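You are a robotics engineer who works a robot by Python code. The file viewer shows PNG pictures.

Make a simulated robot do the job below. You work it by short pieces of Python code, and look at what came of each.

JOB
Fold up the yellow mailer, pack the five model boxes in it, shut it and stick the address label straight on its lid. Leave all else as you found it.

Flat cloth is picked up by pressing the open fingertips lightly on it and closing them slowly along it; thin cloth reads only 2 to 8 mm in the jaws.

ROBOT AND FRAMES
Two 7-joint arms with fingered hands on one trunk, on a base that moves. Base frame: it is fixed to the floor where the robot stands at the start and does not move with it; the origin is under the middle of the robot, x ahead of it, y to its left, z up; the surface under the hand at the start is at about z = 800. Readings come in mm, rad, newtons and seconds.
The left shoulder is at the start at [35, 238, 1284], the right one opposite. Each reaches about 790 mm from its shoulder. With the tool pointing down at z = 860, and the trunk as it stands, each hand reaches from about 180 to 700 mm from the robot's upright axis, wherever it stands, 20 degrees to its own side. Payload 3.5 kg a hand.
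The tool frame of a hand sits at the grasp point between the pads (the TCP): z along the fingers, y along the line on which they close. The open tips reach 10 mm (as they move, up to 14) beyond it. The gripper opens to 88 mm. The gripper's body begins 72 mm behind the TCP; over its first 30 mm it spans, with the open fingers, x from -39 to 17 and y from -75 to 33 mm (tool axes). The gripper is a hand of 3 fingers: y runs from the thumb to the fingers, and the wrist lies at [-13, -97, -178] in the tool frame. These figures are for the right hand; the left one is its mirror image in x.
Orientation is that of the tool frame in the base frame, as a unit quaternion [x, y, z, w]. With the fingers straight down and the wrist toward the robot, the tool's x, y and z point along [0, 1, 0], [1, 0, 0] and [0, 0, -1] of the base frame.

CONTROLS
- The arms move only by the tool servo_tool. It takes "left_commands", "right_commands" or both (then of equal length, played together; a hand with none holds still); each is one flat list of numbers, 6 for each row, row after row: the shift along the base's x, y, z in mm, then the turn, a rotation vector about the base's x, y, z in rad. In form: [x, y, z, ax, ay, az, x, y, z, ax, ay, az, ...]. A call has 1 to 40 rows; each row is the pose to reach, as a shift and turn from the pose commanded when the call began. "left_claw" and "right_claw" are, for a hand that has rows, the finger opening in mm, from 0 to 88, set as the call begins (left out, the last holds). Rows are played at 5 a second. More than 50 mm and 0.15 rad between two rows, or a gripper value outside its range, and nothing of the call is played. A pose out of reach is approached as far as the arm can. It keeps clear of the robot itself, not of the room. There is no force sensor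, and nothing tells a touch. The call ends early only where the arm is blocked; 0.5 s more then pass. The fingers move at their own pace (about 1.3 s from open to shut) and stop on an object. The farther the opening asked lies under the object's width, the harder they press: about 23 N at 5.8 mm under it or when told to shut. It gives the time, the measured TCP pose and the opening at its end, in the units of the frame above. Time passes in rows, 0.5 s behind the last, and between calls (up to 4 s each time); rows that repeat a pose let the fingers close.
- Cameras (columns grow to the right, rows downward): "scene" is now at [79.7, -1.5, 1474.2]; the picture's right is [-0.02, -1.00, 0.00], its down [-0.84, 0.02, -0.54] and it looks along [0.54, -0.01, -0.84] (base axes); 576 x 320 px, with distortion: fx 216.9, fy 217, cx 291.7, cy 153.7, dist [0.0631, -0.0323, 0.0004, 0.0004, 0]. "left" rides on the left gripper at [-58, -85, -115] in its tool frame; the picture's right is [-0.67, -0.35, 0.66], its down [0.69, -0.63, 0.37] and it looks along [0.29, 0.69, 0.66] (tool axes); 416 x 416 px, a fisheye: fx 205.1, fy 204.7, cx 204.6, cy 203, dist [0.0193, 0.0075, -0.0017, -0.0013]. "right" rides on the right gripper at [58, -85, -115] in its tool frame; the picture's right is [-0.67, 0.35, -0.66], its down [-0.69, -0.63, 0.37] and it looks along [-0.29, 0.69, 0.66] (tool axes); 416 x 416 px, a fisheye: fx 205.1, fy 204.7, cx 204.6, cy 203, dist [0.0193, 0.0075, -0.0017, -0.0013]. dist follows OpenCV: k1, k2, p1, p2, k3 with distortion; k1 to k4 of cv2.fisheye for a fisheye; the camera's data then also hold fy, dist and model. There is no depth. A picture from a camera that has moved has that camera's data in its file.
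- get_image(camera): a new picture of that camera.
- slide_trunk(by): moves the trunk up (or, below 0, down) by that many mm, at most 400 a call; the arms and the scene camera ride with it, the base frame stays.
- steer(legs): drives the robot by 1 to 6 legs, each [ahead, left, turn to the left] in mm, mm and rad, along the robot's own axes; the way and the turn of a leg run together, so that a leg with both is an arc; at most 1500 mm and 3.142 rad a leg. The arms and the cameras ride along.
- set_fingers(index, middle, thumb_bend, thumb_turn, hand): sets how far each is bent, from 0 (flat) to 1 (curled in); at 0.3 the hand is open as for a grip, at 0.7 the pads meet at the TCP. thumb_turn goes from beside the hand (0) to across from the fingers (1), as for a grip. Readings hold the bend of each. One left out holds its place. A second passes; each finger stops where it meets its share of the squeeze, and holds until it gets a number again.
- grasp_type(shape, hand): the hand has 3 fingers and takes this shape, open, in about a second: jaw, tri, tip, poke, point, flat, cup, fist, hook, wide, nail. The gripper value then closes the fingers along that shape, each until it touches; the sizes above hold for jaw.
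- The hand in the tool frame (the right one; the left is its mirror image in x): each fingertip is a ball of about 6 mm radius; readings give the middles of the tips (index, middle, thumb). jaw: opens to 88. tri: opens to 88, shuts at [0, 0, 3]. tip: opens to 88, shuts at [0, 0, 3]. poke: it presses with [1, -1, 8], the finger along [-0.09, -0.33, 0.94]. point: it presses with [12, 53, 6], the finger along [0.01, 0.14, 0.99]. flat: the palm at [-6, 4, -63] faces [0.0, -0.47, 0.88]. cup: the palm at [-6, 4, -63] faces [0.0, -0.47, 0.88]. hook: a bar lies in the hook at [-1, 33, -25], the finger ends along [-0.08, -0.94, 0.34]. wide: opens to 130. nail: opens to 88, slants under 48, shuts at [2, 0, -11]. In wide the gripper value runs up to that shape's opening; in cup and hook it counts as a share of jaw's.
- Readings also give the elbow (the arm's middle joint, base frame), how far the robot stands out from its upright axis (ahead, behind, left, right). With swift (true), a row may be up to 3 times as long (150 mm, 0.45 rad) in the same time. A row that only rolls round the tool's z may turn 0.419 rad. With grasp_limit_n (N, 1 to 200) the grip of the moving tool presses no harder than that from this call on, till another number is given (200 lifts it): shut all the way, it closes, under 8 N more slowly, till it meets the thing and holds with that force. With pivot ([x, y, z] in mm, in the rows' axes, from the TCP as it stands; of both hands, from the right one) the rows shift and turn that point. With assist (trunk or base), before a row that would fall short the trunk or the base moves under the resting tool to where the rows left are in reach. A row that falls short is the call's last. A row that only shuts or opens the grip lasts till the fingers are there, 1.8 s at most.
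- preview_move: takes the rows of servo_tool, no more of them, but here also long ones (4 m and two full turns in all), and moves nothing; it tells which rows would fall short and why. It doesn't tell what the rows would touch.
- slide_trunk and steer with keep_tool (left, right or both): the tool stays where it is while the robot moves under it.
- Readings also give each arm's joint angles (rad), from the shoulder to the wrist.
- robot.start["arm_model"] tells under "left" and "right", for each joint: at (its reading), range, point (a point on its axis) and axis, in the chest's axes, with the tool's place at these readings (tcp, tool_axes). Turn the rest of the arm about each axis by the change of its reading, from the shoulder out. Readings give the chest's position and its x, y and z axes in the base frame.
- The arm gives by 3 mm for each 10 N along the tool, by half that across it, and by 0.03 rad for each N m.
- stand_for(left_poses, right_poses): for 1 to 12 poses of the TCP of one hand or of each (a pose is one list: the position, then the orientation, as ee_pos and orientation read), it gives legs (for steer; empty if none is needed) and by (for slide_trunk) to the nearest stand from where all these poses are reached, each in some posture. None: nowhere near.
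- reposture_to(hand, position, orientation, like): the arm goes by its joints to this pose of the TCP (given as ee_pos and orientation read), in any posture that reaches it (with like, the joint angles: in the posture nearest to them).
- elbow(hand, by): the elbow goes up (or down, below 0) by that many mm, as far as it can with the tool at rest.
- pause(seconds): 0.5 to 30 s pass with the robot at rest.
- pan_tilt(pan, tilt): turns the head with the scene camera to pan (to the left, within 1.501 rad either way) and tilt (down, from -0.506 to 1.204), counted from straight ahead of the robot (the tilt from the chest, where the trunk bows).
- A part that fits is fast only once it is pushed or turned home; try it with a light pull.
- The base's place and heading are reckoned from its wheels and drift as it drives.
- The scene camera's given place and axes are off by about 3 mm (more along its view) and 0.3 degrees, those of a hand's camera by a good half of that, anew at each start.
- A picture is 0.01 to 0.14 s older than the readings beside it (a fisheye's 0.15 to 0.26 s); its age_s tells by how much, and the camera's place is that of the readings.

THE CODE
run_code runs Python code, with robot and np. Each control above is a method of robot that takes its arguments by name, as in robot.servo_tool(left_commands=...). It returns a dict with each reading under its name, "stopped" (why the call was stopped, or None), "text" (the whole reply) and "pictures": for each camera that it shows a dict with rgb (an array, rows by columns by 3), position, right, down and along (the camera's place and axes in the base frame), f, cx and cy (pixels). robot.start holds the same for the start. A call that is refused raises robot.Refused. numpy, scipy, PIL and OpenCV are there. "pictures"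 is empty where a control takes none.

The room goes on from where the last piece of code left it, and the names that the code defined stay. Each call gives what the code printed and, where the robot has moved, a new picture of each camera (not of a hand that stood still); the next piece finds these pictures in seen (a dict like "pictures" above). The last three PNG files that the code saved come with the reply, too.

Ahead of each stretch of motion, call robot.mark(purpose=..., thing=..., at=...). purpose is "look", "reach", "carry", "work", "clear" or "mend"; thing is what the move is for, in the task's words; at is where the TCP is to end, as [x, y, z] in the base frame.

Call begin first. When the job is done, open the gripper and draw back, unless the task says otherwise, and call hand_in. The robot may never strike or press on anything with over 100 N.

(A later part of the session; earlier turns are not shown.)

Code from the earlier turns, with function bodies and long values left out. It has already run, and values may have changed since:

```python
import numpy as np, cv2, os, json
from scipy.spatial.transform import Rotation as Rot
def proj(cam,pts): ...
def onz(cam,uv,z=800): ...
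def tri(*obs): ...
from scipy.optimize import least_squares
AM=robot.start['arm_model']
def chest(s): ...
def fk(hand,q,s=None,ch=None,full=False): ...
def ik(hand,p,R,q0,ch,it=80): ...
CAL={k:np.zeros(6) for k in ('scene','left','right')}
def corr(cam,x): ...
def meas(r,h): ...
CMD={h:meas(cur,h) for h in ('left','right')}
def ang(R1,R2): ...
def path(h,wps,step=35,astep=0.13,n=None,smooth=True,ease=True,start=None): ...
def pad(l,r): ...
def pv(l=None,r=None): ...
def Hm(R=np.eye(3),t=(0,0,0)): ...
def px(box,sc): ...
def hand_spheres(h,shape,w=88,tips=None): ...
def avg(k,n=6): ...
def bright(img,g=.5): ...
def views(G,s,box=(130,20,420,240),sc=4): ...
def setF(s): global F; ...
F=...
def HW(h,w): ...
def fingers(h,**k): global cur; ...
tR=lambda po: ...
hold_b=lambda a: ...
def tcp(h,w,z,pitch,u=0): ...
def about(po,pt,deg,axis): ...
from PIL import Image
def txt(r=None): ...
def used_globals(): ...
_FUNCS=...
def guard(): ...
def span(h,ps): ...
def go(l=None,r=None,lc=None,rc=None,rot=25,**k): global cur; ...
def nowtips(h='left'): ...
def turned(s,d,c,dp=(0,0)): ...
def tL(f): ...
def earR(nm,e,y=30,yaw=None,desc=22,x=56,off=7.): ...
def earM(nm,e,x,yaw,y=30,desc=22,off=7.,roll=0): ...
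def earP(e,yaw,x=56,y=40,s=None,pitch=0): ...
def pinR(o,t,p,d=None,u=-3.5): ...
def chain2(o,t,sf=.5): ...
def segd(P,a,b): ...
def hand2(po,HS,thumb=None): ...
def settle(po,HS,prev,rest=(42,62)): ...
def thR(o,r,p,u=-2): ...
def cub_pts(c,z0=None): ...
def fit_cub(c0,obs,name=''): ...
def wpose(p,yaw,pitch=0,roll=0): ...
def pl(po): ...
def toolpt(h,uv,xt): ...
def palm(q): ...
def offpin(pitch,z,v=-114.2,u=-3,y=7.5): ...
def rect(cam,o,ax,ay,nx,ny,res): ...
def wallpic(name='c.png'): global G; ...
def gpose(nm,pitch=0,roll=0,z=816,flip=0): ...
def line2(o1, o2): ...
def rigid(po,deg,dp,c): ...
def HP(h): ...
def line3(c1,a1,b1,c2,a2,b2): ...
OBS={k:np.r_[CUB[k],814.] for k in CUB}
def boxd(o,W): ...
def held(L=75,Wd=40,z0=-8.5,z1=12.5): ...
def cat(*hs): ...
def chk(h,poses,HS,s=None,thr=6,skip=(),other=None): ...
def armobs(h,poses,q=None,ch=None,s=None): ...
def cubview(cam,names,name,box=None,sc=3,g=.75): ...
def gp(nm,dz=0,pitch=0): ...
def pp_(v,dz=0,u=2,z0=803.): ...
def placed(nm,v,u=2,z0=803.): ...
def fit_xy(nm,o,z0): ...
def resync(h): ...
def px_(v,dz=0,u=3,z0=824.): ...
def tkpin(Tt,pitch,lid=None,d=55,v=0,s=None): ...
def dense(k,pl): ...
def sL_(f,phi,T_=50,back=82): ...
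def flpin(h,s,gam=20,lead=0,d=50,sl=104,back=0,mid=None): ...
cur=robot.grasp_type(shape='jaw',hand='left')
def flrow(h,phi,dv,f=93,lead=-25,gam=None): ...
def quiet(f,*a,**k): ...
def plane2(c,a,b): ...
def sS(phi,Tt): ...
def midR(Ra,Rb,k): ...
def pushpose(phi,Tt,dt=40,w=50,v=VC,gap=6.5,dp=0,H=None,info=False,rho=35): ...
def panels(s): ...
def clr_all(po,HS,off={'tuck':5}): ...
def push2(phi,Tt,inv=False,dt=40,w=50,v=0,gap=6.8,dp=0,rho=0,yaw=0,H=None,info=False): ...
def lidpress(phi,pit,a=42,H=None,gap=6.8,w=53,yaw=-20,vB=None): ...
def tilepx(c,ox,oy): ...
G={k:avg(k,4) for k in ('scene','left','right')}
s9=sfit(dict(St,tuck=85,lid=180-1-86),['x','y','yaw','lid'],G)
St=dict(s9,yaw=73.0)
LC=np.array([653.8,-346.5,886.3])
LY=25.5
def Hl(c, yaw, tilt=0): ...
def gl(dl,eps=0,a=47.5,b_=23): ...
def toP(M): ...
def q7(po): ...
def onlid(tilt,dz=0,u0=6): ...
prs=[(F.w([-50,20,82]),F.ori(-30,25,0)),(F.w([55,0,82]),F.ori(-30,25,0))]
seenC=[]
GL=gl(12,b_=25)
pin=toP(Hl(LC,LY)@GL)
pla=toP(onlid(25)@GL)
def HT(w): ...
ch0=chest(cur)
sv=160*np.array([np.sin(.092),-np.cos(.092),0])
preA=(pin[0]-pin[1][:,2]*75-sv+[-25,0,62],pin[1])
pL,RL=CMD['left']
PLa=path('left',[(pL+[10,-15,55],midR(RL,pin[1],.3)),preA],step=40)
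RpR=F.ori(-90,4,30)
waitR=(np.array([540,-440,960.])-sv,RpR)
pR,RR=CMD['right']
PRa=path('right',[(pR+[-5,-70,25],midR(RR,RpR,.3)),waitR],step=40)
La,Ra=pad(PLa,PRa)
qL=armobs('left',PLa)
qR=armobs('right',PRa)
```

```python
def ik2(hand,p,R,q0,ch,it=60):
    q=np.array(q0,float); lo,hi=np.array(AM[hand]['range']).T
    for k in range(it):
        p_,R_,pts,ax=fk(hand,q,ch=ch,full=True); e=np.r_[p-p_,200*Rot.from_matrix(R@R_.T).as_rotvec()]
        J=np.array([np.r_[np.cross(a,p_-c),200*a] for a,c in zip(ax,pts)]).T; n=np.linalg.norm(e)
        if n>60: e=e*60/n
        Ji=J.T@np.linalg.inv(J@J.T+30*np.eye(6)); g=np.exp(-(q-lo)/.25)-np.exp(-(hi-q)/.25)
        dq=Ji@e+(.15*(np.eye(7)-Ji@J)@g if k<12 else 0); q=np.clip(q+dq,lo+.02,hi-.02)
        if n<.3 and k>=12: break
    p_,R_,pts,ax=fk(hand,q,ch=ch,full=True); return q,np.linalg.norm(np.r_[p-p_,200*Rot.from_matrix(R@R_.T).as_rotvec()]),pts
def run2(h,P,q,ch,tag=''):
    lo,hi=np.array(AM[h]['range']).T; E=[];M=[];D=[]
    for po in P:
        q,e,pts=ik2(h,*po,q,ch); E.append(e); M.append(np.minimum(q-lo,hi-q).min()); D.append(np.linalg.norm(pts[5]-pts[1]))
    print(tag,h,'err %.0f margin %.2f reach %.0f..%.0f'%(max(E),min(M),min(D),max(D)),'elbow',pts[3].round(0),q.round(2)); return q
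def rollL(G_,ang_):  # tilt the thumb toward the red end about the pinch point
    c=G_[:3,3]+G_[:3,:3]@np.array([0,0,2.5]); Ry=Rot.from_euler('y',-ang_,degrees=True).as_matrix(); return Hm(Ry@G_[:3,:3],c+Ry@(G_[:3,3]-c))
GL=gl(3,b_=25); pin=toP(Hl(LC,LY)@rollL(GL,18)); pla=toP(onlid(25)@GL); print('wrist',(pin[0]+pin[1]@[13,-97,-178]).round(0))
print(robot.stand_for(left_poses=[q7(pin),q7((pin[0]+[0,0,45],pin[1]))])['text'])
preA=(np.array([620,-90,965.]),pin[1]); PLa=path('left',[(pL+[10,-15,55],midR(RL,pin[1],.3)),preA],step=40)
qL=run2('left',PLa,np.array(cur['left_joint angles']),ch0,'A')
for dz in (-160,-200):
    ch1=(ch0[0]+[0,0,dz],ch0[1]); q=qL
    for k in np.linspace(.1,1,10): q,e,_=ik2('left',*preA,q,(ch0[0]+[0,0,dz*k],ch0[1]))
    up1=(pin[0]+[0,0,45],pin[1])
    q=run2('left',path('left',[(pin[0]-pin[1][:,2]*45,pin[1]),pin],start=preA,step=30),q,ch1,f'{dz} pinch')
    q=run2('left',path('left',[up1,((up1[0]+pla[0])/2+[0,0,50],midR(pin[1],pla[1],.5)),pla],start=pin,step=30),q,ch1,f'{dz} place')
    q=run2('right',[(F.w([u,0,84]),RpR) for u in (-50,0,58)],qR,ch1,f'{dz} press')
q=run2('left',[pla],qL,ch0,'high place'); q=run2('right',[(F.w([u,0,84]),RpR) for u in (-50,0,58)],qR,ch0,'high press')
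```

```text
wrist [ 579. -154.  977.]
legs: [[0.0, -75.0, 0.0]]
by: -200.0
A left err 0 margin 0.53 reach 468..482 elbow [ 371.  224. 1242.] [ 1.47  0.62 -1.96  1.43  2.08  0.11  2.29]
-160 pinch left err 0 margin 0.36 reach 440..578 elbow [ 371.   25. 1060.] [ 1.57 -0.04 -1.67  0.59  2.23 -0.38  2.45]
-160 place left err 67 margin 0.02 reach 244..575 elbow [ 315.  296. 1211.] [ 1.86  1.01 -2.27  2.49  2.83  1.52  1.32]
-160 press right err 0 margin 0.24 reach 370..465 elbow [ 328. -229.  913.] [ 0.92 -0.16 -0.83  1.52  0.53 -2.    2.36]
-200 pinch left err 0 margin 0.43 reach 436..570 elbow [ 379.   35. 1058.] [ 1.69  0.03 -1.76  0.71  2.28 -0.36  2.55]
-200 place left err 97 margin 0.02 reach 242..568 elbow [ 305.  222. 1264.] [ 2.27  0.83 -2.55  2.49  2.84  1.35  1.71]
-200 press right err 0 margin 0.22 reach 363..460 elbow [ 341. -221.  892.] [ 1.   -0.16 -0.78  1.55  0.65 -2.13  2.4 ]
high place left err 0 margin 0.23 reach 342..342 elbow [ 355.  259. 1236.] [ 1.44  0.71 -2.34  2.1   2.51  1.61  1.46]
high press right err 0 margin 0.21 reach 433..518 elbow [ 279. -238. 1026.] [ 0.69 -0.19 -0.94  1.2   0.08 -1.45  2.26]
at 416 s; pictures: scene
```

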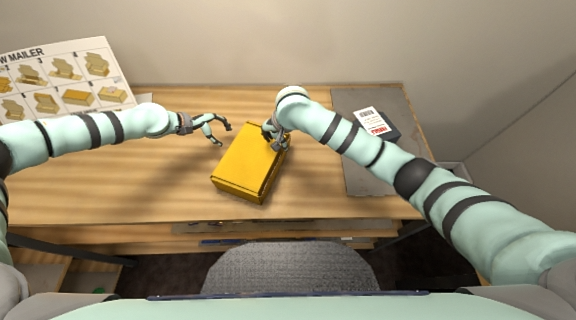

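```python
import itertools
GL=gl(5,b_=25); pla=toP(onlid(25)@GL)
for roll,sh,dz in itertools.product((0,15),(80,130,180),(-40,-90,-140)):
    pin=toP(Hl(LC,LY)@rollL(GL,roll)); sv=sh*np.array([np.sin(.092),-np.cos(.092),0]); ch1=(ch0[0]+sv+[0,0,dz],ch0[1])
    lo,hi=np.array(AM['left']['range']).T; out=[]
    q=qL
    P1=path('left',[(pin[0]-pin[1][:,2]*45,pin[1]),pin],start=(preA[0]+sv,pin[1]),step=60); up1=(pin[0]+[0,0,45],pin[1])
    P2=path('left',[up1,((up1[0]+pla[0])/2+[0,0,40],midR(pin[1],pla[1],.5)),pla],start=pin,step=60)
    for h,P_ in (('left',P1),('left',P2),('right',[(F.w([u,0,84]),RpR) for u in (-50,0,58)])):
        if h=='right': q=qR
        lo,hi=np.array(AM[h]['range']).T; E=[];M=[];D=[]
        for po in P_:
            q,e,pts=ik2(h,*po,q,ch1); E.append(e); M.append(np.minimum(q-lo,hi-q).min()); D.append(np.linalg.norm(pts[5]-pts[1]))
        out.append('e%3.0f m%.2f r%.0f-%.0f'%(max(E),min(M),min(D),max(D)))
    print(roll,sh,dz,' | '.join(out))
```

```text
0 80 -40 e 68 m0.05 r506-589 | e  3 m0.02 r316-590 | e  0 m0.03 r465-559
0 80 -90 e  0 m0.46 r489-582 | e  0 m0.08 r277-575 | e  0 m0.07 r446-543
0 80 -140 e  0 m0.48 r477-566 | e  0 m0.02 r251-561 | e  0 m0.10 r432-531
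0 130 -40 e  0 m0.46 r506-583 | e  2 m0.02 r324-575 | e140 m0.02 r502-586
0 130 -90 e  0 m0.53 r489-564 | e  0 m0.11 r288-557 | e 74 m0.02 r484-579
0 130 -140 e  0 m0.48 r477-548 | e  0 m0.02 r264-543 | e 24 m0.02 r471-570
0 180 -40 e  0 m0.56 r510-570 | e 11 m0.02 r337-561 | e300 m0.02 r539-588
0 180 -90 e  0 m0.54 r492-550 | e  0 m0.13 r305-543 | e236 m0.02 r523-590
0 180 -140 e  0 m0.50 r479-534 | e  1 m0.02 r284-529 | e196 m0.02 r511-589
15 80 -40 e  0 m0.38 r487-585 | e  0 m0.13 r309-577 | e  0 m0.03 r465-559
15 80 -90 e  0 m0.56 r470-566 | e  0 m0.08 r277-559 | e  0 m0.07 r446-543
15 80 -140 e  0 m0.58 r458-550 | e  0 m0.02 r251-545 | e  0 m0.10 r432-531
15 130 -40 e  0 m0.61 r487-567 | e  0 m0.21 r317-558 | e140 m0.02 r502-586
15 130 -90 e  0 m0.63 r470-547 | e  0 m0.13 r288-539 | e 74 m0.02 r484-579
15 130 -140 e  0 m0.58 r457-531 | e  0 m0.03 r264-525 | e 24 m0.02 r471-570
15 180 -40 e  0 m0.67 r490-553 | e  0 m0.26 r330-543 | e300 m0.02 r539-588
15 180 -90 e  0 m0.63 r472-532 | e  0 m0.17 r304-524 | e236 m0.02 r523-590
15 180 -140 e  0 m0.60 r459-515 | e  0 m0.03 r284-510 | e196 m0.02 r511-589
at 416 s; pictures: none, as the robot has not moved
```

```python
GL=gl(5,b_=25); pin=toP(Hl(LC,LY)@rollL(GL,10)); pla=toP(onlid(25)@GL)
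sv=100*np.array([np.sin(.092),-np.cos(.092),0]); ride=sv+[0,0,-85]; ch1=(ch0[0]+ride,ch0[1])
preL2=(pin[0]-pin[1][:,2]*70+[0,0,8],pin[1]); preA=(preL2[0]-ride,pin[1])
RpR=F.ori(-40,15,15); waitR=(np.array([480,-420,945.]),RpR)
PLa=path('left',[(pL+[8,-20,60],midR(RL,pin[1],.25)),preA],step=40)
PRa=path('right',[(pR+[-10,-90,35],midR(RR,RpR,.35)),(waitR[0]-ride,RpR)],step=40)
La,Ra=pad(PLa,PRa); print(len(PLa),len(PRa),preA[0].round())
chk('left',La,HT(88),St,thr=15,other=lambda i:(Ra[i],HW('right',54))); chk('right',Ra,HW('right',54),St,thr=15)
chk('left',[(preA[0]+sv,preA[1]),preL2],HT(30),St,thr=30); chk('right',[waitR],HW('right',10),St,thr=30)
t=pv(PLa,PRa)
qL=run2('left',PLa,np.array(cur['left_joint angles']),ch0,'A'); qR=run2('right',PRa,np.array(cur['right_joint angles']),ch0,'A')
q=run2('left',path('left',[pin],start=preL2,step=30),qL,ch1,'pinch'); up1=(pin[0]+[0,0,45],pin[1])
q=run2('left',path('left',[up1,((up1[0]+pla[0])/2+[0,0,40],midR(pin[1],pla[1],.5)),pla],start=pin,step=40),q,ch1,'place')
q=run2('right',path('right',[(F.w([-50,20,84]),RpR),(F.w([58,20,84]),RpR),(F.w([58,-20,84]),RpR)],start=waitR),qR,ch1,'press')
```

```text
17 9 [ 652. -136.  980.]
preview: every row is in reach
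left fingertips at the last pose, as now bent (base frame): [[662.0, -134.0, 952.0], [650.0, -139.0, 949.0], [648.0, -140.0, 1012.0]]
right fingertips at the last pose, as now bent (base frame): [[496.0, -299.0, 1035.0], [503.0, -311.0, 1033.0], [442.0, -335.0, 1019.0]]
A left err 0 margin 0.54 reach 471..523 elbow [ 366.  200. 1180.] [ 1.27  0.49 -1.48  1.16  2.08 -0.41  2.36]
A right err 0 margin 0.22 reach 296..444 elbow [ 162. -616. 1112.] [ 0.02  1.08 -0.08  2.29  1.41 -1.03  0.6 ]
pinch left err 0 margin 0.60 reach 529..565 elbow [ 378.   17. 1071.] [ 1.25  0.2  -1.34  0.78  2.1  -0.54  2.27]
place left err 0 margin 0.11 reach 283..557 elbow [ 230.  293. 1208.] [ 1.37  1.39 -2.1   2.34  2.57  1.13  1.24]
press right err 0 margin 0.17 reach 281..540 elbow [ 382. -311. 1065.] [ 1.28 -0.1  -1.28  1.03  0.64 -0.93  1.59]
at 416 s; pictures: scene
```

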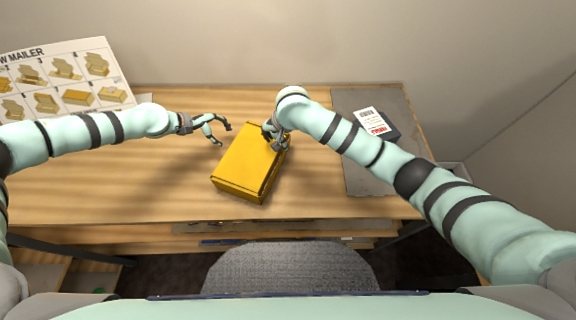

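```python
print('side desk corner',onz(G['scene'],(478,260),800).round(),onz(G['scene'],(490,290),800).round())
robot.mark(purpose='reach',thing='address label on the dispenser',at=[float(x) for x in pin[0]])
cur=robot.grasp_type(shape='tip',hand='left')
go(PLa,PRa,lc=30,rc=4,rot=135)
print(cur['left_joint angles'],cur['left_fingertips'],cur['right_joint angles'],cur['stands out'])
G={k:avg(k,4) for k in ('scene','left','right')}; GA=G
cubview(G['left'],['disp','bar','label'],'l.png',sc=2); views({'scene':G['scene']},St,box=(190,80,420,220),sc=5)
```

```text
side desk corner [ 259. -603.  800.] [ 191. -608.  800.]
Traceback (most recent call last):
  File "code307", line 4, in <module>
    go(PLa,PRa,lc=30,rc=4,rot=135)
    ~~^^^^^^^^^^^^^^^^^^^^^^^^^^^^
  File "code115", line 12, in go
    guard()
    ~~~~~^^
  File "code115", line 6, in guard
    for k,v in _FUNCS.items(): assert globals()[k] is v,'overwritten '+k
                                      ^^^^^^^^^^^^^^^^^
AssertionError: overwritten pin
at 417 s; pictures: scene, left
```

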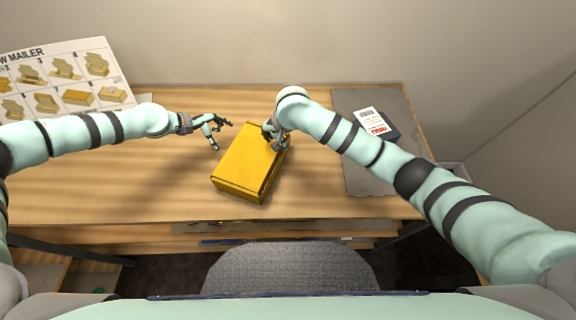

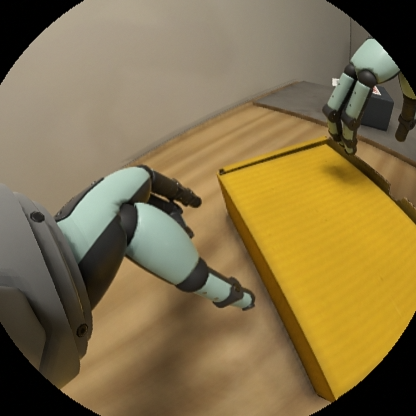

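```python
pinP=pin; 
bad=[k for k,v in _FUNCS.items() if globals()[k] is not v]; print(bad)
for k in bad: globals()[k]=_FUNCS[k]
guard(); print(cur['left_fingertips'],cur['left_bend'])
ims=[robot.start['pictures']['scene']['rgb'],G['scene']['rgb']]
Image.fromarray(cv2.resize(bright(np.vstack(ims),.6),None,fx=2,fy=2,interpolation=cv2.INTER_CUBIC)).save('s.png')
cands=[]
for k,v in list(globals().items()):
    if isinstance(v,dict):
        for kk,c in (v.items() if 'rgb' not in v else [('',v)]):
            if isinstance(c,dict) and 'rgb' in c and c.get('model')=='fisheye':
                dv=np.array([170,-750,900.])-c['position']; ca=dv@np.array(c['along'])/np.linalg.norm(dv)
                if ca>.5: cands.append((round(float(ca),2),k,kk,np.round(c['position']).tolist()))
print(sorted(cands,reverse=True)[:8])
```

```text
['pin']
[[0.0, 49.3, 2.8], [7.7, -3.5, -38.4], [-0.6, -49.7, 1.2]] [0.32, 0.92, 0.35, 0.98]
[(0.8, 'cl', '', [444.0, 324.0, 922.0]), (0.8, 'Ga', 'left', [443.0, 325.0, 922.0]), (0.62, 'L_', '', [343.0, -85.0, 984.0]), (0.58, 'Gp', 'left', [355.0, 358.0, 1098.0])]
at 417 s; pictures: s.png
```

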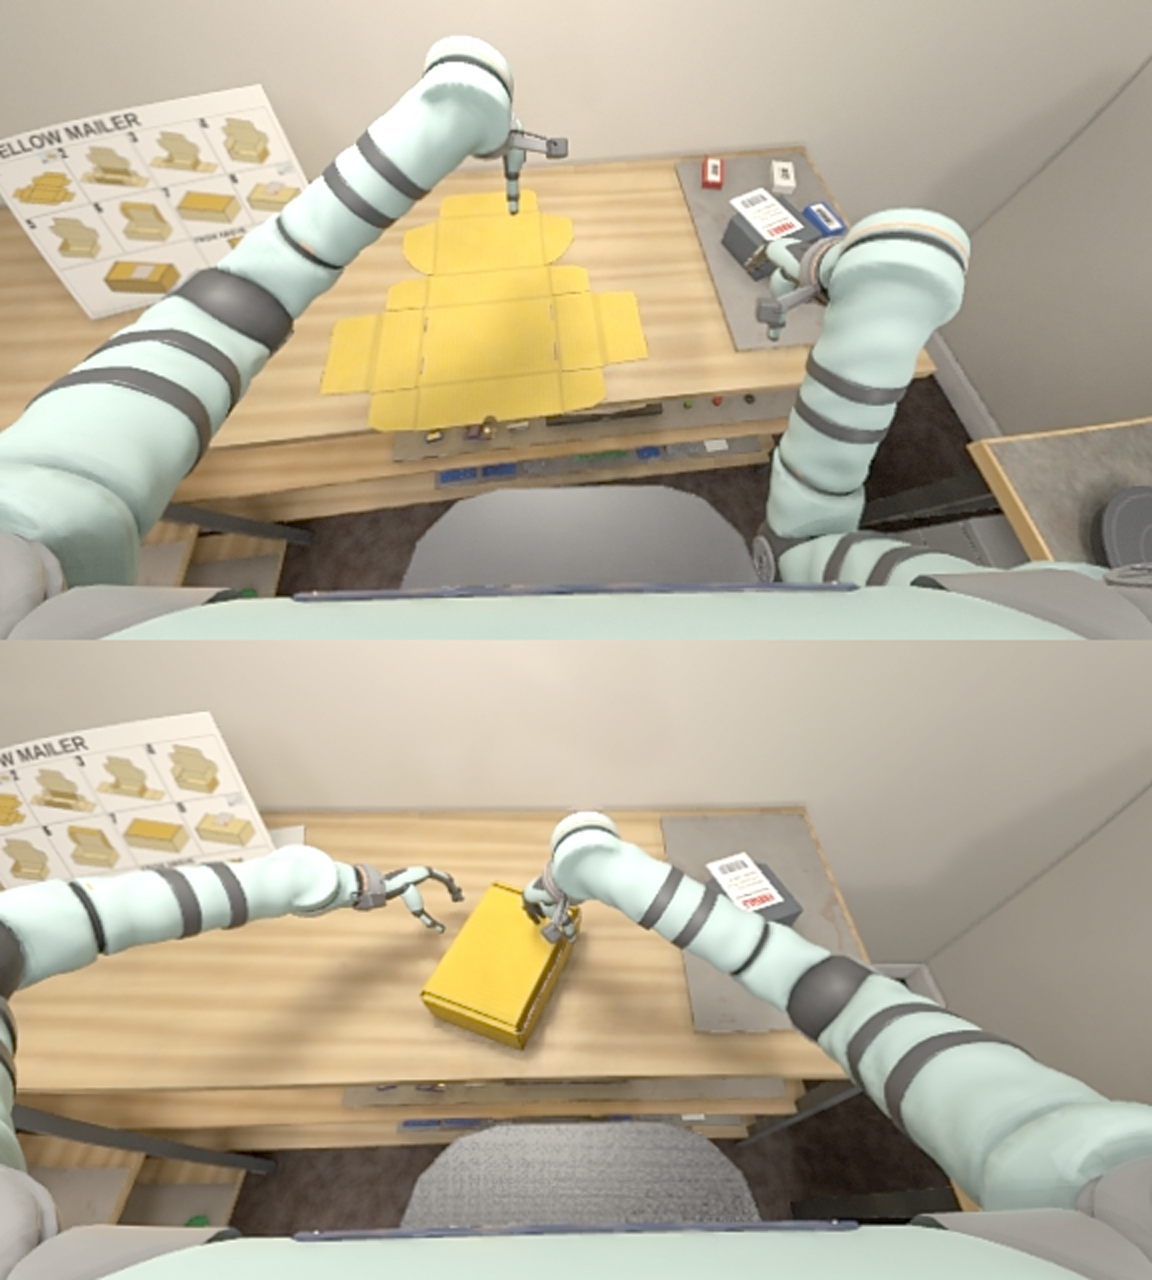

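```python
c0=corr(robot.start['pictures']['scene'],CAL['scene']) if 'model' in robot.start['pictures']['scene'] else robot.start['pictures']['scene']
p,res=tri((c0,(484,223)),(G['scene'],(478,260))); print('corner',p.round(),res)
for uv in ((484,223),(518,280),(575,210),(547,262),(560,243)): print(uv,onz(c0,uv,p[2]).round(),onz(c0,uv,800).round())
for tcp in ((480,-420,945),(500,-370,950),(490,-320,945),(470,-260,940)):
    w_=(np.array(tcp,float),RpR); P_=path('right',[(pR+[-10,-70,40],midR(RR,RpR,.35)),(w_[0]-ride,RpR)],step=40); q=np.array(cur['right_joint angles'])
    for po in P_: q,e,pts=ik('right',*po,q,ch0)
    print(tcp,'elbow after ride',(pts[3]+ride).round(),'wrist',(pts[5]+ride).round(),round(np.linalg.norm(pts[5]-pts[1])))
```

```text
corner [ 284. -700.  666.] [3.8 3.8]
(484, 223) [ 287. -697.  666.] [ 252. -582.  800.]
(518, 280) [ 107. -719.  666.] [ 102. -601.  800.]
(575, 210) [  324. -1072.   666.] [ 283. -895.  800.]
(547, 262) [ 154. -848.  666.] [ 141. -708.  800.]
(560, 243) [ 211. -934.  666.] [ 189. -779.  800.]
(480, -420, 945) elbow after ride [ 167. -695.  993.] wrist [ 390. -538. 1083.] 296
(500, -370, 950) elbow after ride [ 215. -666.  976.] wrist [ 410. -488. 1088.] 300
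(490, -320, 945) elbow after ride [ 235. -636.  956.] wrist [ 400. -438. 1083.] 289
(470, -260, 940) elbow after ride [ 252. -590.  933.] wrist [ 380. -378. 1078.] 280
at 417 s; pictures: none, as the robot has not moved
```

```python
waitR=(np.array([495,-385,950.]),RpR)
PRa=path('right',[(pR+[-10,-75,40],midR(RR,RpR,.35)),(waitR[0]-ride,RpR)],step=40)
t=pv(PLa,PRa); assert 'short' not in t
robot.mark(purpose='reach',thing='address label on the dispenser',at=[float(x) for x in pinP[0]])
go(PLa,PRa,lc=30,rc=4,rot=135)
print(cur['left_joint angles'],cur['left_fingertips'],cur['right_joint angles'],cur['stands out'])
G={k:avg(k,4) for k in ('scene','left','right')}; GA=G
cubview(G['left'],['disp','bar','label'],'l.png',sc=2); views({'scene':G['scene']},St,box=(190,80,420,220),sc=5)
```

```text
preview: every row is in reach
left fingertips at the last pose, as now bent (base frame): [[660.0, -133.0, 933.0], [630.0, -102.0, 983.0], [644.0, -140.0, 1030.0]]
right fingertips at the last pose, as now bent (base frame): [[511.0, -264.0, 1040.0], [518.0, -276.0, 1038.0], [457.0, -300.0, 1024.0]]
Traceback (most recent call last):
  File "code310", line 5, in <module>
    go(PLa,PRa,lc=30,rc=4,rot=135)
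    ~~^^^^^^^^^^^^^^^^^^^^^^^^^^^^
  File "code115", line 12, in go
    guard()
    ~~~~~^^
  File "code115", line 6, in guard
    for k,v in _FUNCS.items(): assert globals()[k] is v,'overwritten '+k
                                      ^^^^^^^^^^^^^^^^^
AssertionError: overwritten tcp
at 419 s; pictures: scene
```

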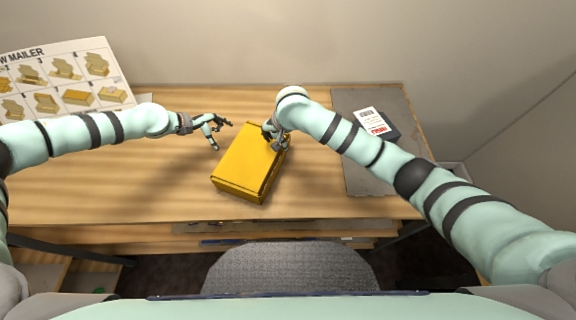

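```python
def restore():
    bad=[k for k,v in _FUNCS.items() if globals()[k] is not v]
    for k in bad: globals()[k]=_FUNCS[k]
    if bad: print('restored',bad)
restore(); print(sorted(_FUNCS))
robot.mark(purpose='reach',thing='address label on the dispenser',at=[float(x) for x in pinP[0]])
go(PLa,PRa,lc=30,rc=4,rot=135)
print(cur['left_joint angles'],cur['left_fingertips'],cur['right_joint angles'],cur['stands out'])
G={k:avg(k,4) for k in ('scene','left','right')}; GA=G
cubview(G['left'],['disp','bar','label'],'l.png',sc=2); views({'scene':G['scene']},St,box=(190,80,420,220),sc=5)
```

```text
restored ['tcp']
['B', 'T', 'TR', 'WZ', 'about', 'ang', 'chest', 'clear', 'fk', 'hinge', 'ik', 'jaw', 'meas', 'onz', 'ori', 'pad', 'panels', 'path', 'pin', 'poke', 'pose', 'pp', 'proj', 'px', 'quat', 'ray', 'rows', 'shift', 'side', 'sp', 'sst', 'tcp', 'tips', 'touch', 'tri', 'turn', 'up', 'wz']
left 17 rows, span 303 mm 113 deg
right 8 rows, span 271 mm 38 deg
left t 423.5 tcp [-118.4 -196.6  180. ] err [-0.6 -0.3  0.1] rot [-0.001 -0.004  0.001] w 29.1 tips [[-118.6, -201.3, 159.8], [-91.1, -164.9, 182.2], [-123.2, -195.6, 201.8]] elbow [375.1, 194.6, 1212.8]
right t 423.5 tcp [-310.1  -80.   233.8] err [-0.7  0.9 -1.2] rot [0.007 0.004 0.002] w 4.2 tips [[-300.6, -81.3, 234.8], [-309.7, -91.8, 230.5], [-315.2, -73.2, 228.8]] elbow [193.5, -578.9, 1065.4]
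[1.388, 0.508, -1.695, 1.189, 2.443, -0.276, 2.101] [[0.1, 20.4, 3.4], [8.1, -2.9, -41.0], [-0.2, -22.2, 2.8]] [0.157, 0.874, -0.115, 2.29, 1.36, -1.286, 0.721] [604.0, 245.0, 361.0, 546.0]
at 424 s; pictures: scene, right, left, l.png, s.png
```

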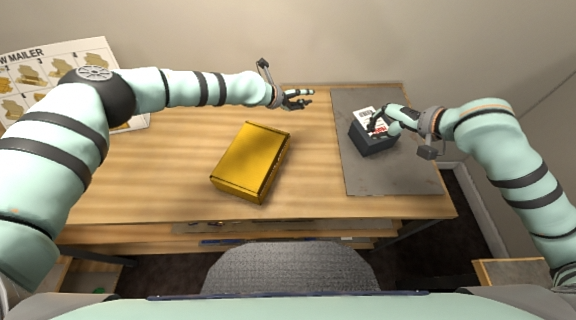

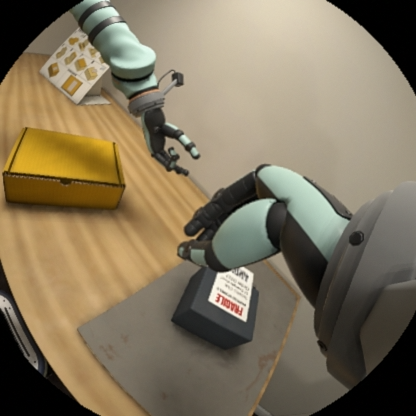

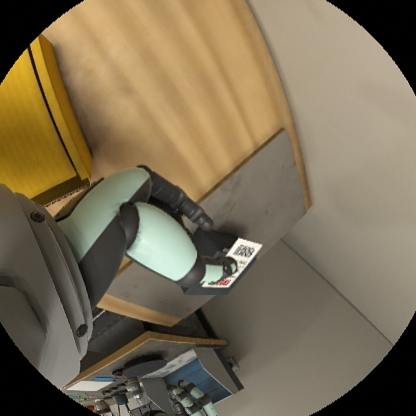

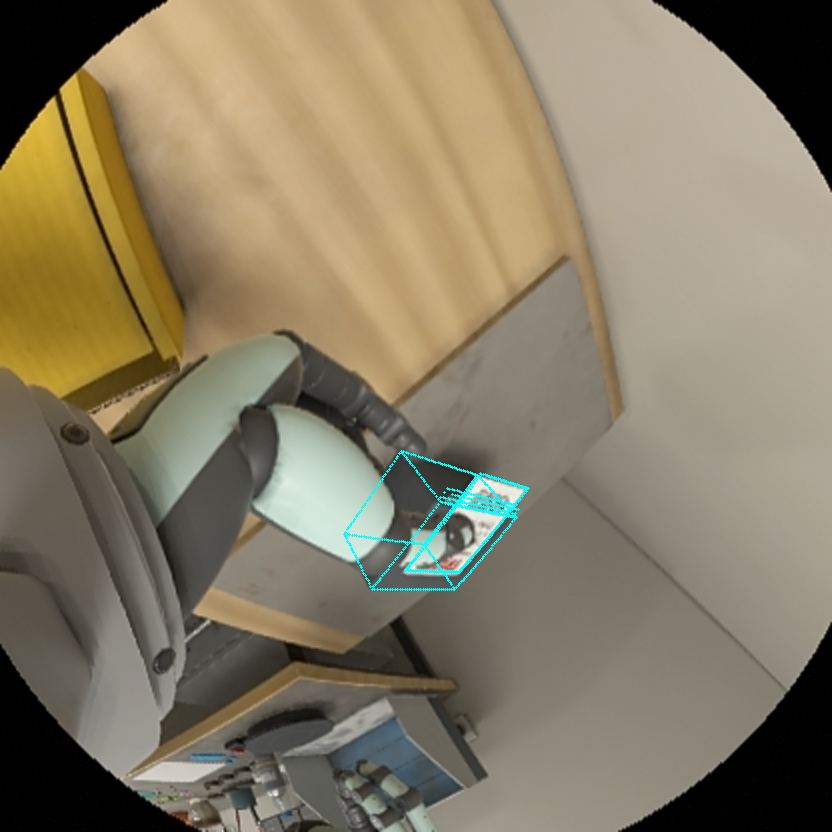

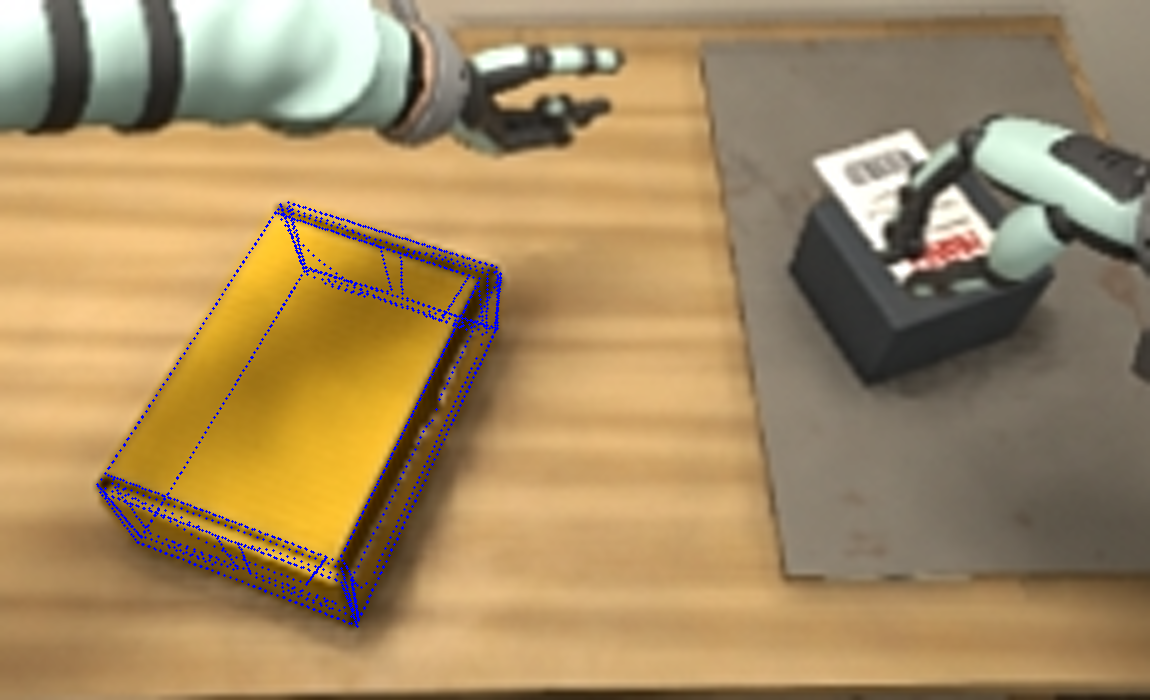

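```python
robot.mark(purpose='reach',thing='address label on the dispenser',at=[float(x) for x in preL2[0]])
cur=robot.steer(legs=[[0,-100,0]]); print(cur['stopped'],cur['robot x, y, heading'])
assert not cur['stopped']
cur=robot.slide_trunk(by=-85); print(cur['stopped'],cur['chest position'],cur['chest axes'])
for h in ('left','right'):
    p,R=meas(cur,h); print(h,p,(p-CMD[h][0]-ride).round(1),np.degrees(ang(R,CMD[h][1])).round(2))
    CMD[h]=(p,R); d=resync(h); CMD[h]=(p+d,R)
G={k:avg(k,5) for k in ('scene','left','right')}; GB=G
cubview(G['left'],['bar','label'],'l.png',box=(140,160,340,360),sc=5,g=.6); cubview(G['right'],['bar','label'],'r.png',sc=2); cubview(G['scene'],['disp','label'],'s.png',box=(230,70,400,190),sc=6)
```

```text
None [76.7, -221.4, 0.09]
None [84.0, -217.8, 1170.2] [[0.989, 0.0892, -0.1179], [-0.0897, 0.996, 0.0009], [0.1175, 0.0097, 0.993]]
left [ 661.5 -234.4  896.2] [0.1 1.1 1.3] 0.4
left cmd shift [-0.1  0.6 -0.2]
right [ 494.7 -384.9  949.7] [-0.3  0.1 -0.3] 0.56
right cmd shift [ 0.2  0.6 -0.6]
at 427 s; pictures: scene, right, left, l.png, r.png, s.png
```

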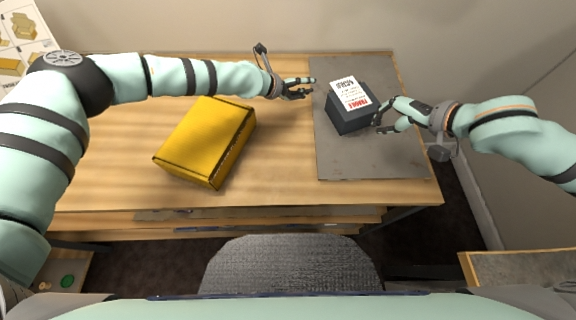

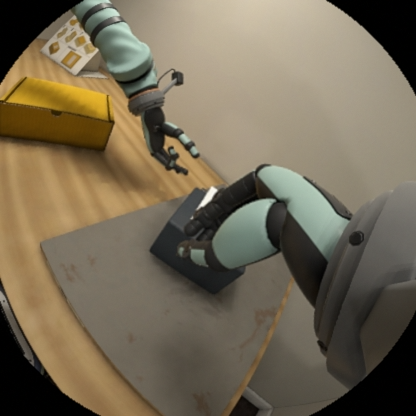

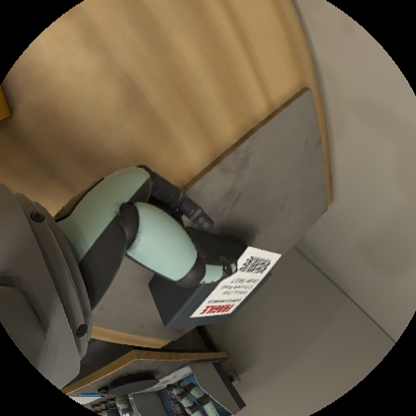

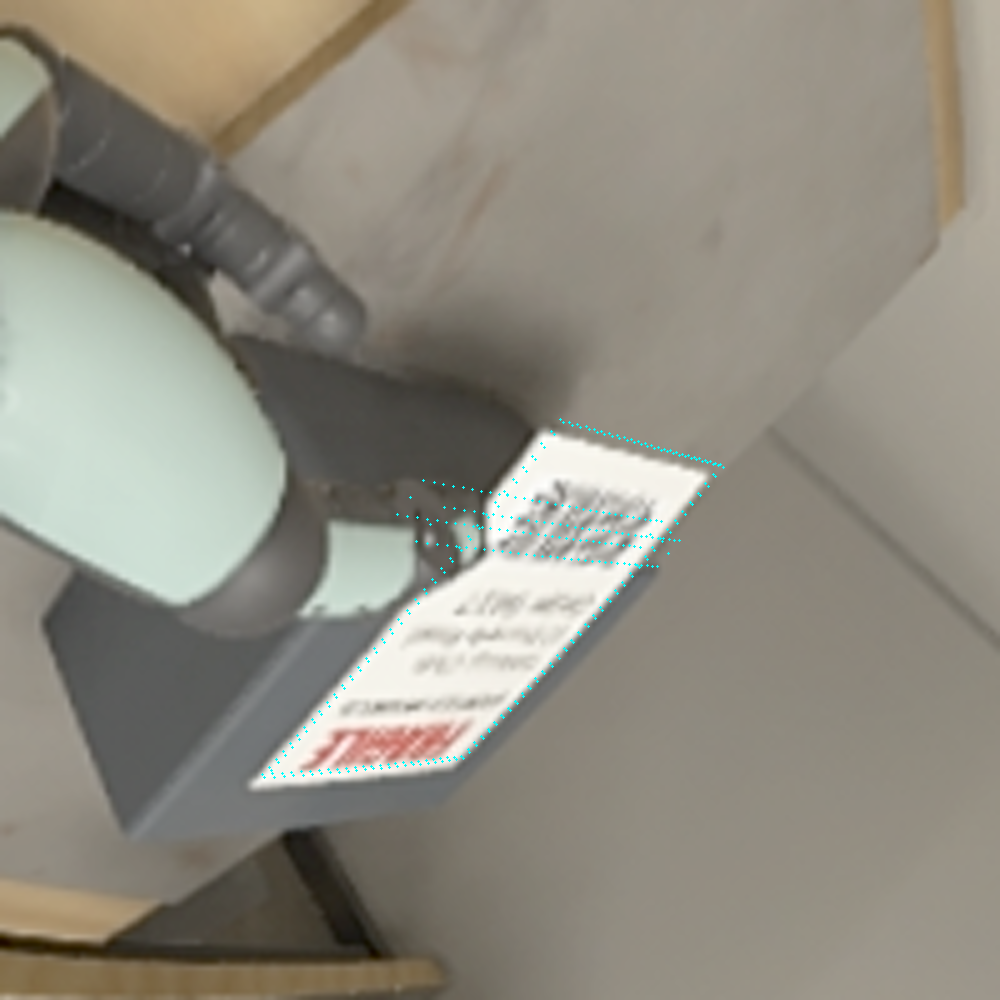

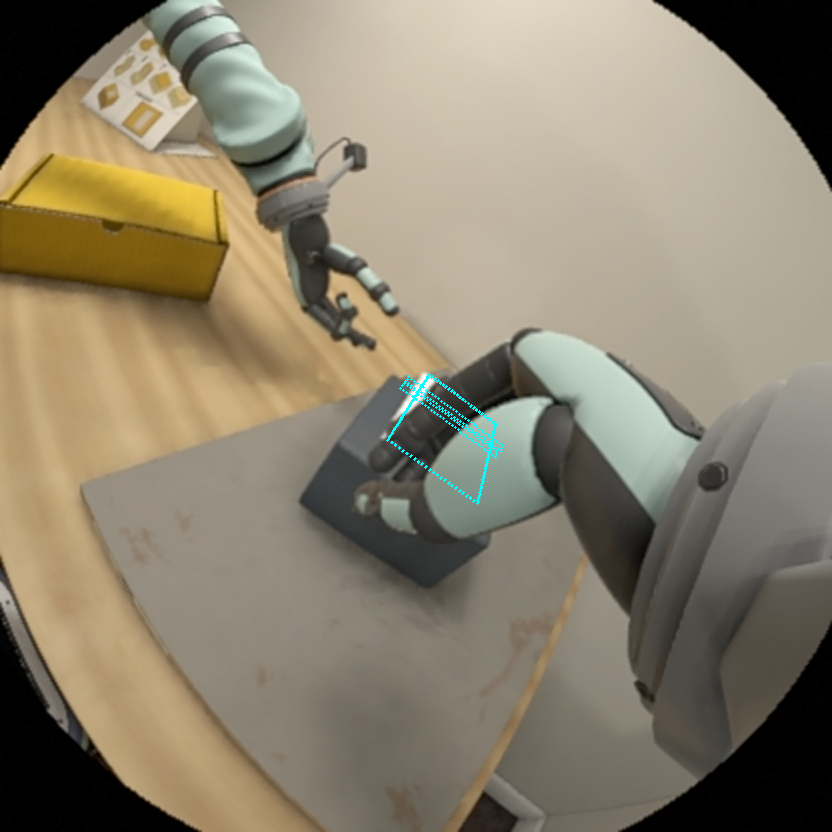

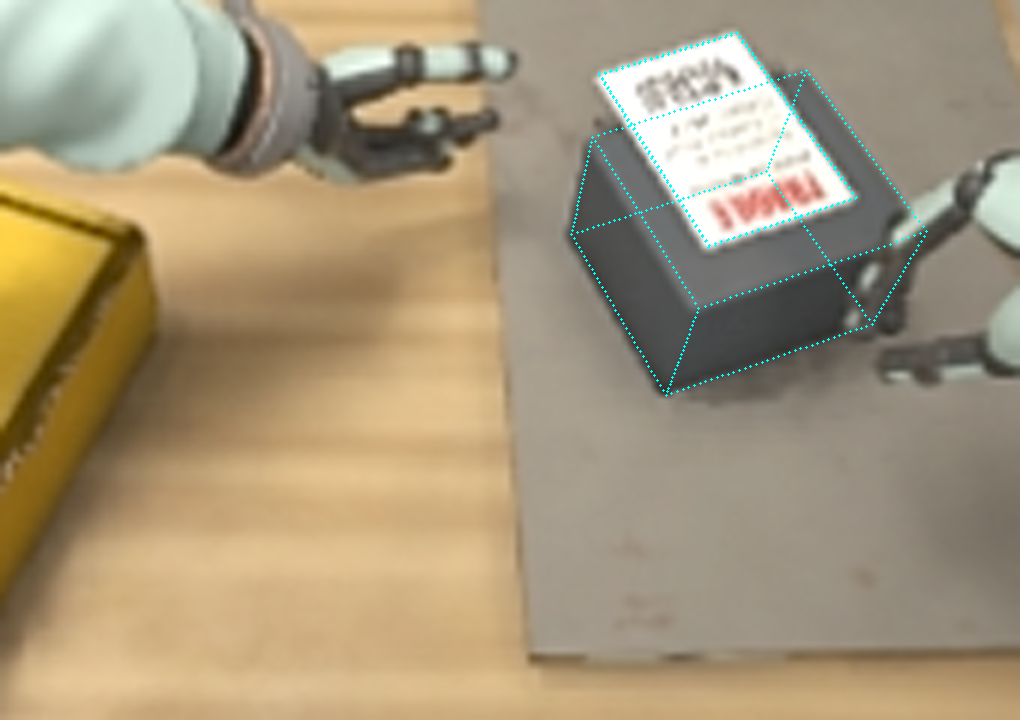

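```python
pl_=px((140,160),5); ps_=px((230,70),6); Lc,Sc=G['left'],G['scene']
LP={'fl':(57,38),'fr':(57,-38),'nl':(-57,38),'nr':(-57,-38)}
ob={'fl':[(Lc,pl_(543,429)),(Sc,ps_(595,74))],'fr':[(Lc,pl_(714,472)),(Sc,ps_(738,30))],'nl':[(Lc,pl_(248,788)),(Sc,ps_(708,250))],'nr':[(Lc,pl_(463,767)),(Sc,ps_(858,200))]}
for k,o in ob.items():
    p,res=tri(*o); print(k,p.round(1),res,(np.linalg.inv(Hl(LC,LY))@np.r_[p,1])[:3].round(1))
def fitlab(ob,M0,verbose=True,dof=6):
    def mk(x):
        x=np.r_[x[:3],0,0,x[3]] if dof==4 else x
        return M0@Hm(Rot.from_rotvec(np.radians(x[3:])).as_matrix(),x[:3])
    def f(x):
        M=mk(x); return np.concatenate([proj(c,(M@np.r_[LP[k],0,1])[:3])-uv for k,o in ob.items() for c,uv in o])
    r=least_squares(f,np.zeros(dof),loss='soft_l1')
    if verbose: print('label offset',r.x.round(1),'res',np.abs(r.fun).reshape(-1,2).max(1).round(1))
    return mk(r.x)
ML=fitlab(ob,Hl(LC,LY)); ML=fitlab(ob,Hl(LC,LY),dof=4); MLl=fitlab({k:o[:1] for k,o in ob.items()},Hl(LC,LY),dof=4)
# check of the hand camera against the fingertips
p,R=meas(cur,'left'); im=cv2.resize(bright(Lc['rgb'],.6)[160:360,140:340],None,fx=5,fy=5,interpolation=cv2.INTER_CUBIC)
for tp_ in cur['left_fingertips']:
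    w_=p+R@np.array(tp_); u=(proj(Lc,w_)-[140,160]+.5)*5-.5; cv2.circle(im,tuple(int(x) for x in u),int(6*205*5/np.linalg.norm(w_-Lc['position'])),(0,255,0),1)
Image.fromarray(im).save('l.png')
```

```text
fl [ 685.4 -284.9  888.2] [1.3 1.3] [55.  42.   1.9]
fr [ 719.8 -356.1  887.7] [1.5 1.5] [ 55.4 -37.    1.4]
nl [ 581.9 -335.7  888. ] [0.5 0.5] [-60.2  40.7   1.7]
nr [ 616.7 -406.   888.3] [0.8 0.8] [-59.1 -37.7   2. ]
label offset [-2.3  2.7  1.6 -1.1  0.5  0.8] res [0.1 1.  0.3 0.9 1.  0.1 0.8 0.4]
label offset [-2.3  3.2  1.6  1. ] res [0.9 0.7 0.2 1.1 0.9 0.  1.3 0.6]
label offset [-1.3  5.4  2.5  1.3] res [0.4 0.5 0.3 1.3]
at 427 s; pictures: l.png
```

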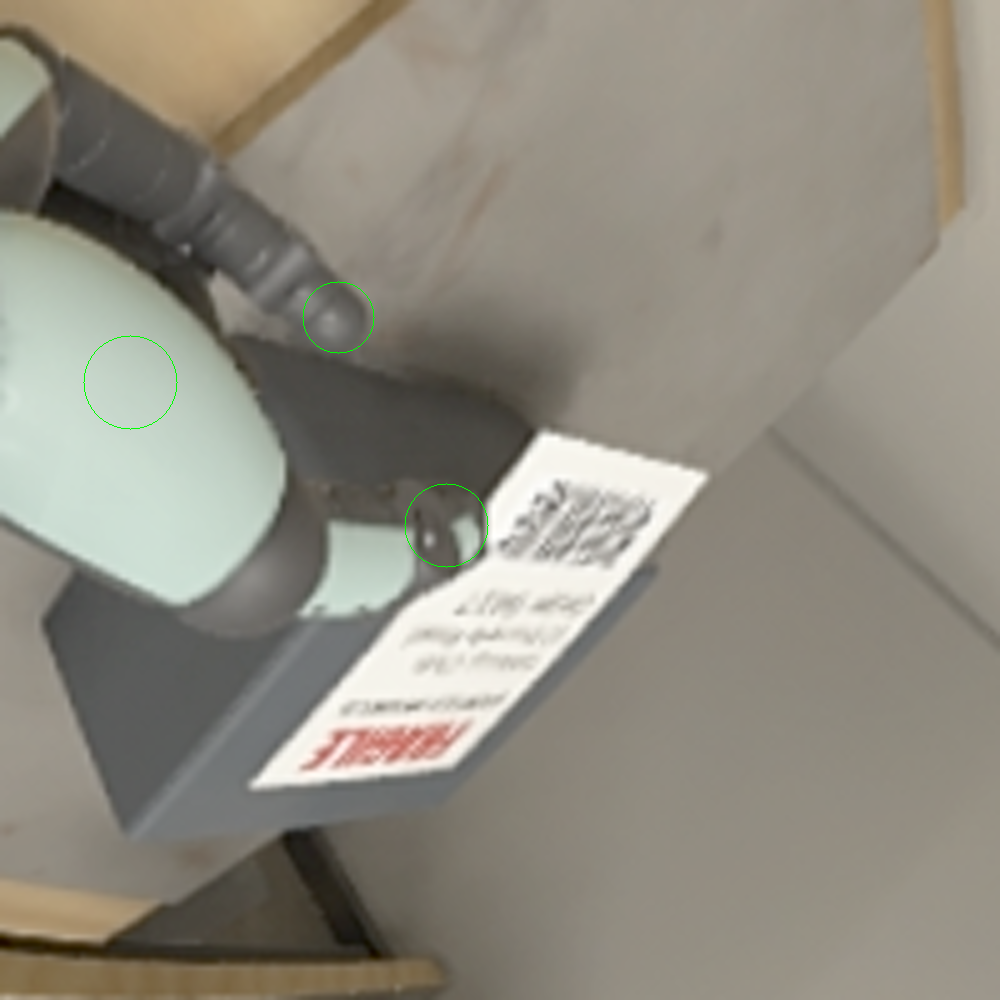

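```python
def gl2(dl,a=46,b_=24):
    M=gl(dl); M[:3,3]=np.array([a,b_,0])-M[:3,:3]@np.array([0,-.7,3.]); return M
LC=ML[:3,3].copy(); LY=float(np.degrees(np.arctan2(ML[1,0],ML[0,0])))
OBS['disp']=np.r_[(ML@[-31,0,0,1])[:2],LY,109,116,73,814]; OBS['bar']=np.r_[(ML@[27.5,1,0,1])[:2],LY,10,101,8,879.5]; OBS['label']=np.r_[LC[:2],LY,114,76,.6,LC[2]-.3]
GL=gl2(9); pinP=toP(ML@rollL(GL,4))
P1=path('left',[(pinP[0]-pinP[1][:,2]*35,pinP[1]),pinP],step=20); print(len(P1))
chk('left',P1,HT(30),St,thr=9); chk('left',[pinP],HT(0),St,thr=9)
t=pv(P1+[(pinP[0]+[0,0,45],pinP[1])]); assert 'short' not in t
restore(); robot.mark(purpose='reach',thing='address label on the dispenser',at=[float(x) for x in pinP[0]])
go(P1,None,lc=24)
def tipsin(M,h='left'):
    p,R=meas(cur,h); return [(np.linalg.inv(M)@np.r_[p+R@np.array(t_),1])[:3].round(1) for t_ in cur[h+'_fingertips']]
print(tipsin(ML))
G={k:avg(k,3) for k in ('scene','left')}
cubview(G['left'],['bar','label'],'l.png',box=(140,160,340,360),sc=5,g=.6); cubview(G['scene'],['label'],'s.png',box=(290,60,400,140),sc=9)
```

```text
5
  row 4 {'mi1-bar': 8.0}
  row 5 {'mi1-bar': 2.3, 'mi2-bar': 3.3}
  row 1 {'th2-label': -1.5, 'ix2-label': -0.1, 'mi1-bar': 2.3, 'mi2-bar': 3.3, 'ix2-bar': 7.4, 'th2-bar': 7.9}
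preview: every row is in reach
left fingertips at the last pose, as now bent (base frame): [[682.0, -302.0, 912.0], [660.0, -264.0, 935.0], [679.0, -303.0, 954.0]]
left 5 rows, span 69 mm 7 deg
left t 428.4 tcp [-266.8 -270.8   88.4] err [-0.3 -0.   1.2] rot [-0.003  0.002  0.001] w 23.5 tips [[-268.6, -273.5, 70.8], [-238.6, -243.5, 91.3], [-269.2, -271.0, 106.8]] elbow [402.3, 50.7, 1075.7]
right t 428.4 tcp [-401.2 -119.1  149.4] err [ 0.2 -0.6  0.3] rot [0.002 0.001 0.   ] w 4.2 tips [[-391.7, -120.4, 150.4], [-400.8, -130.8, 146.1], [-406.2, -112.2, 144.4]] elbow [233.0, -731.1, 1082.5]
[array([ 47. ,  23.5, -17.1]), array([45.8, 65.9,  3.4]), array([44.8, 24.7, 18.9])]
at 428 s; pictures: scene, left, l.png, s.png
```

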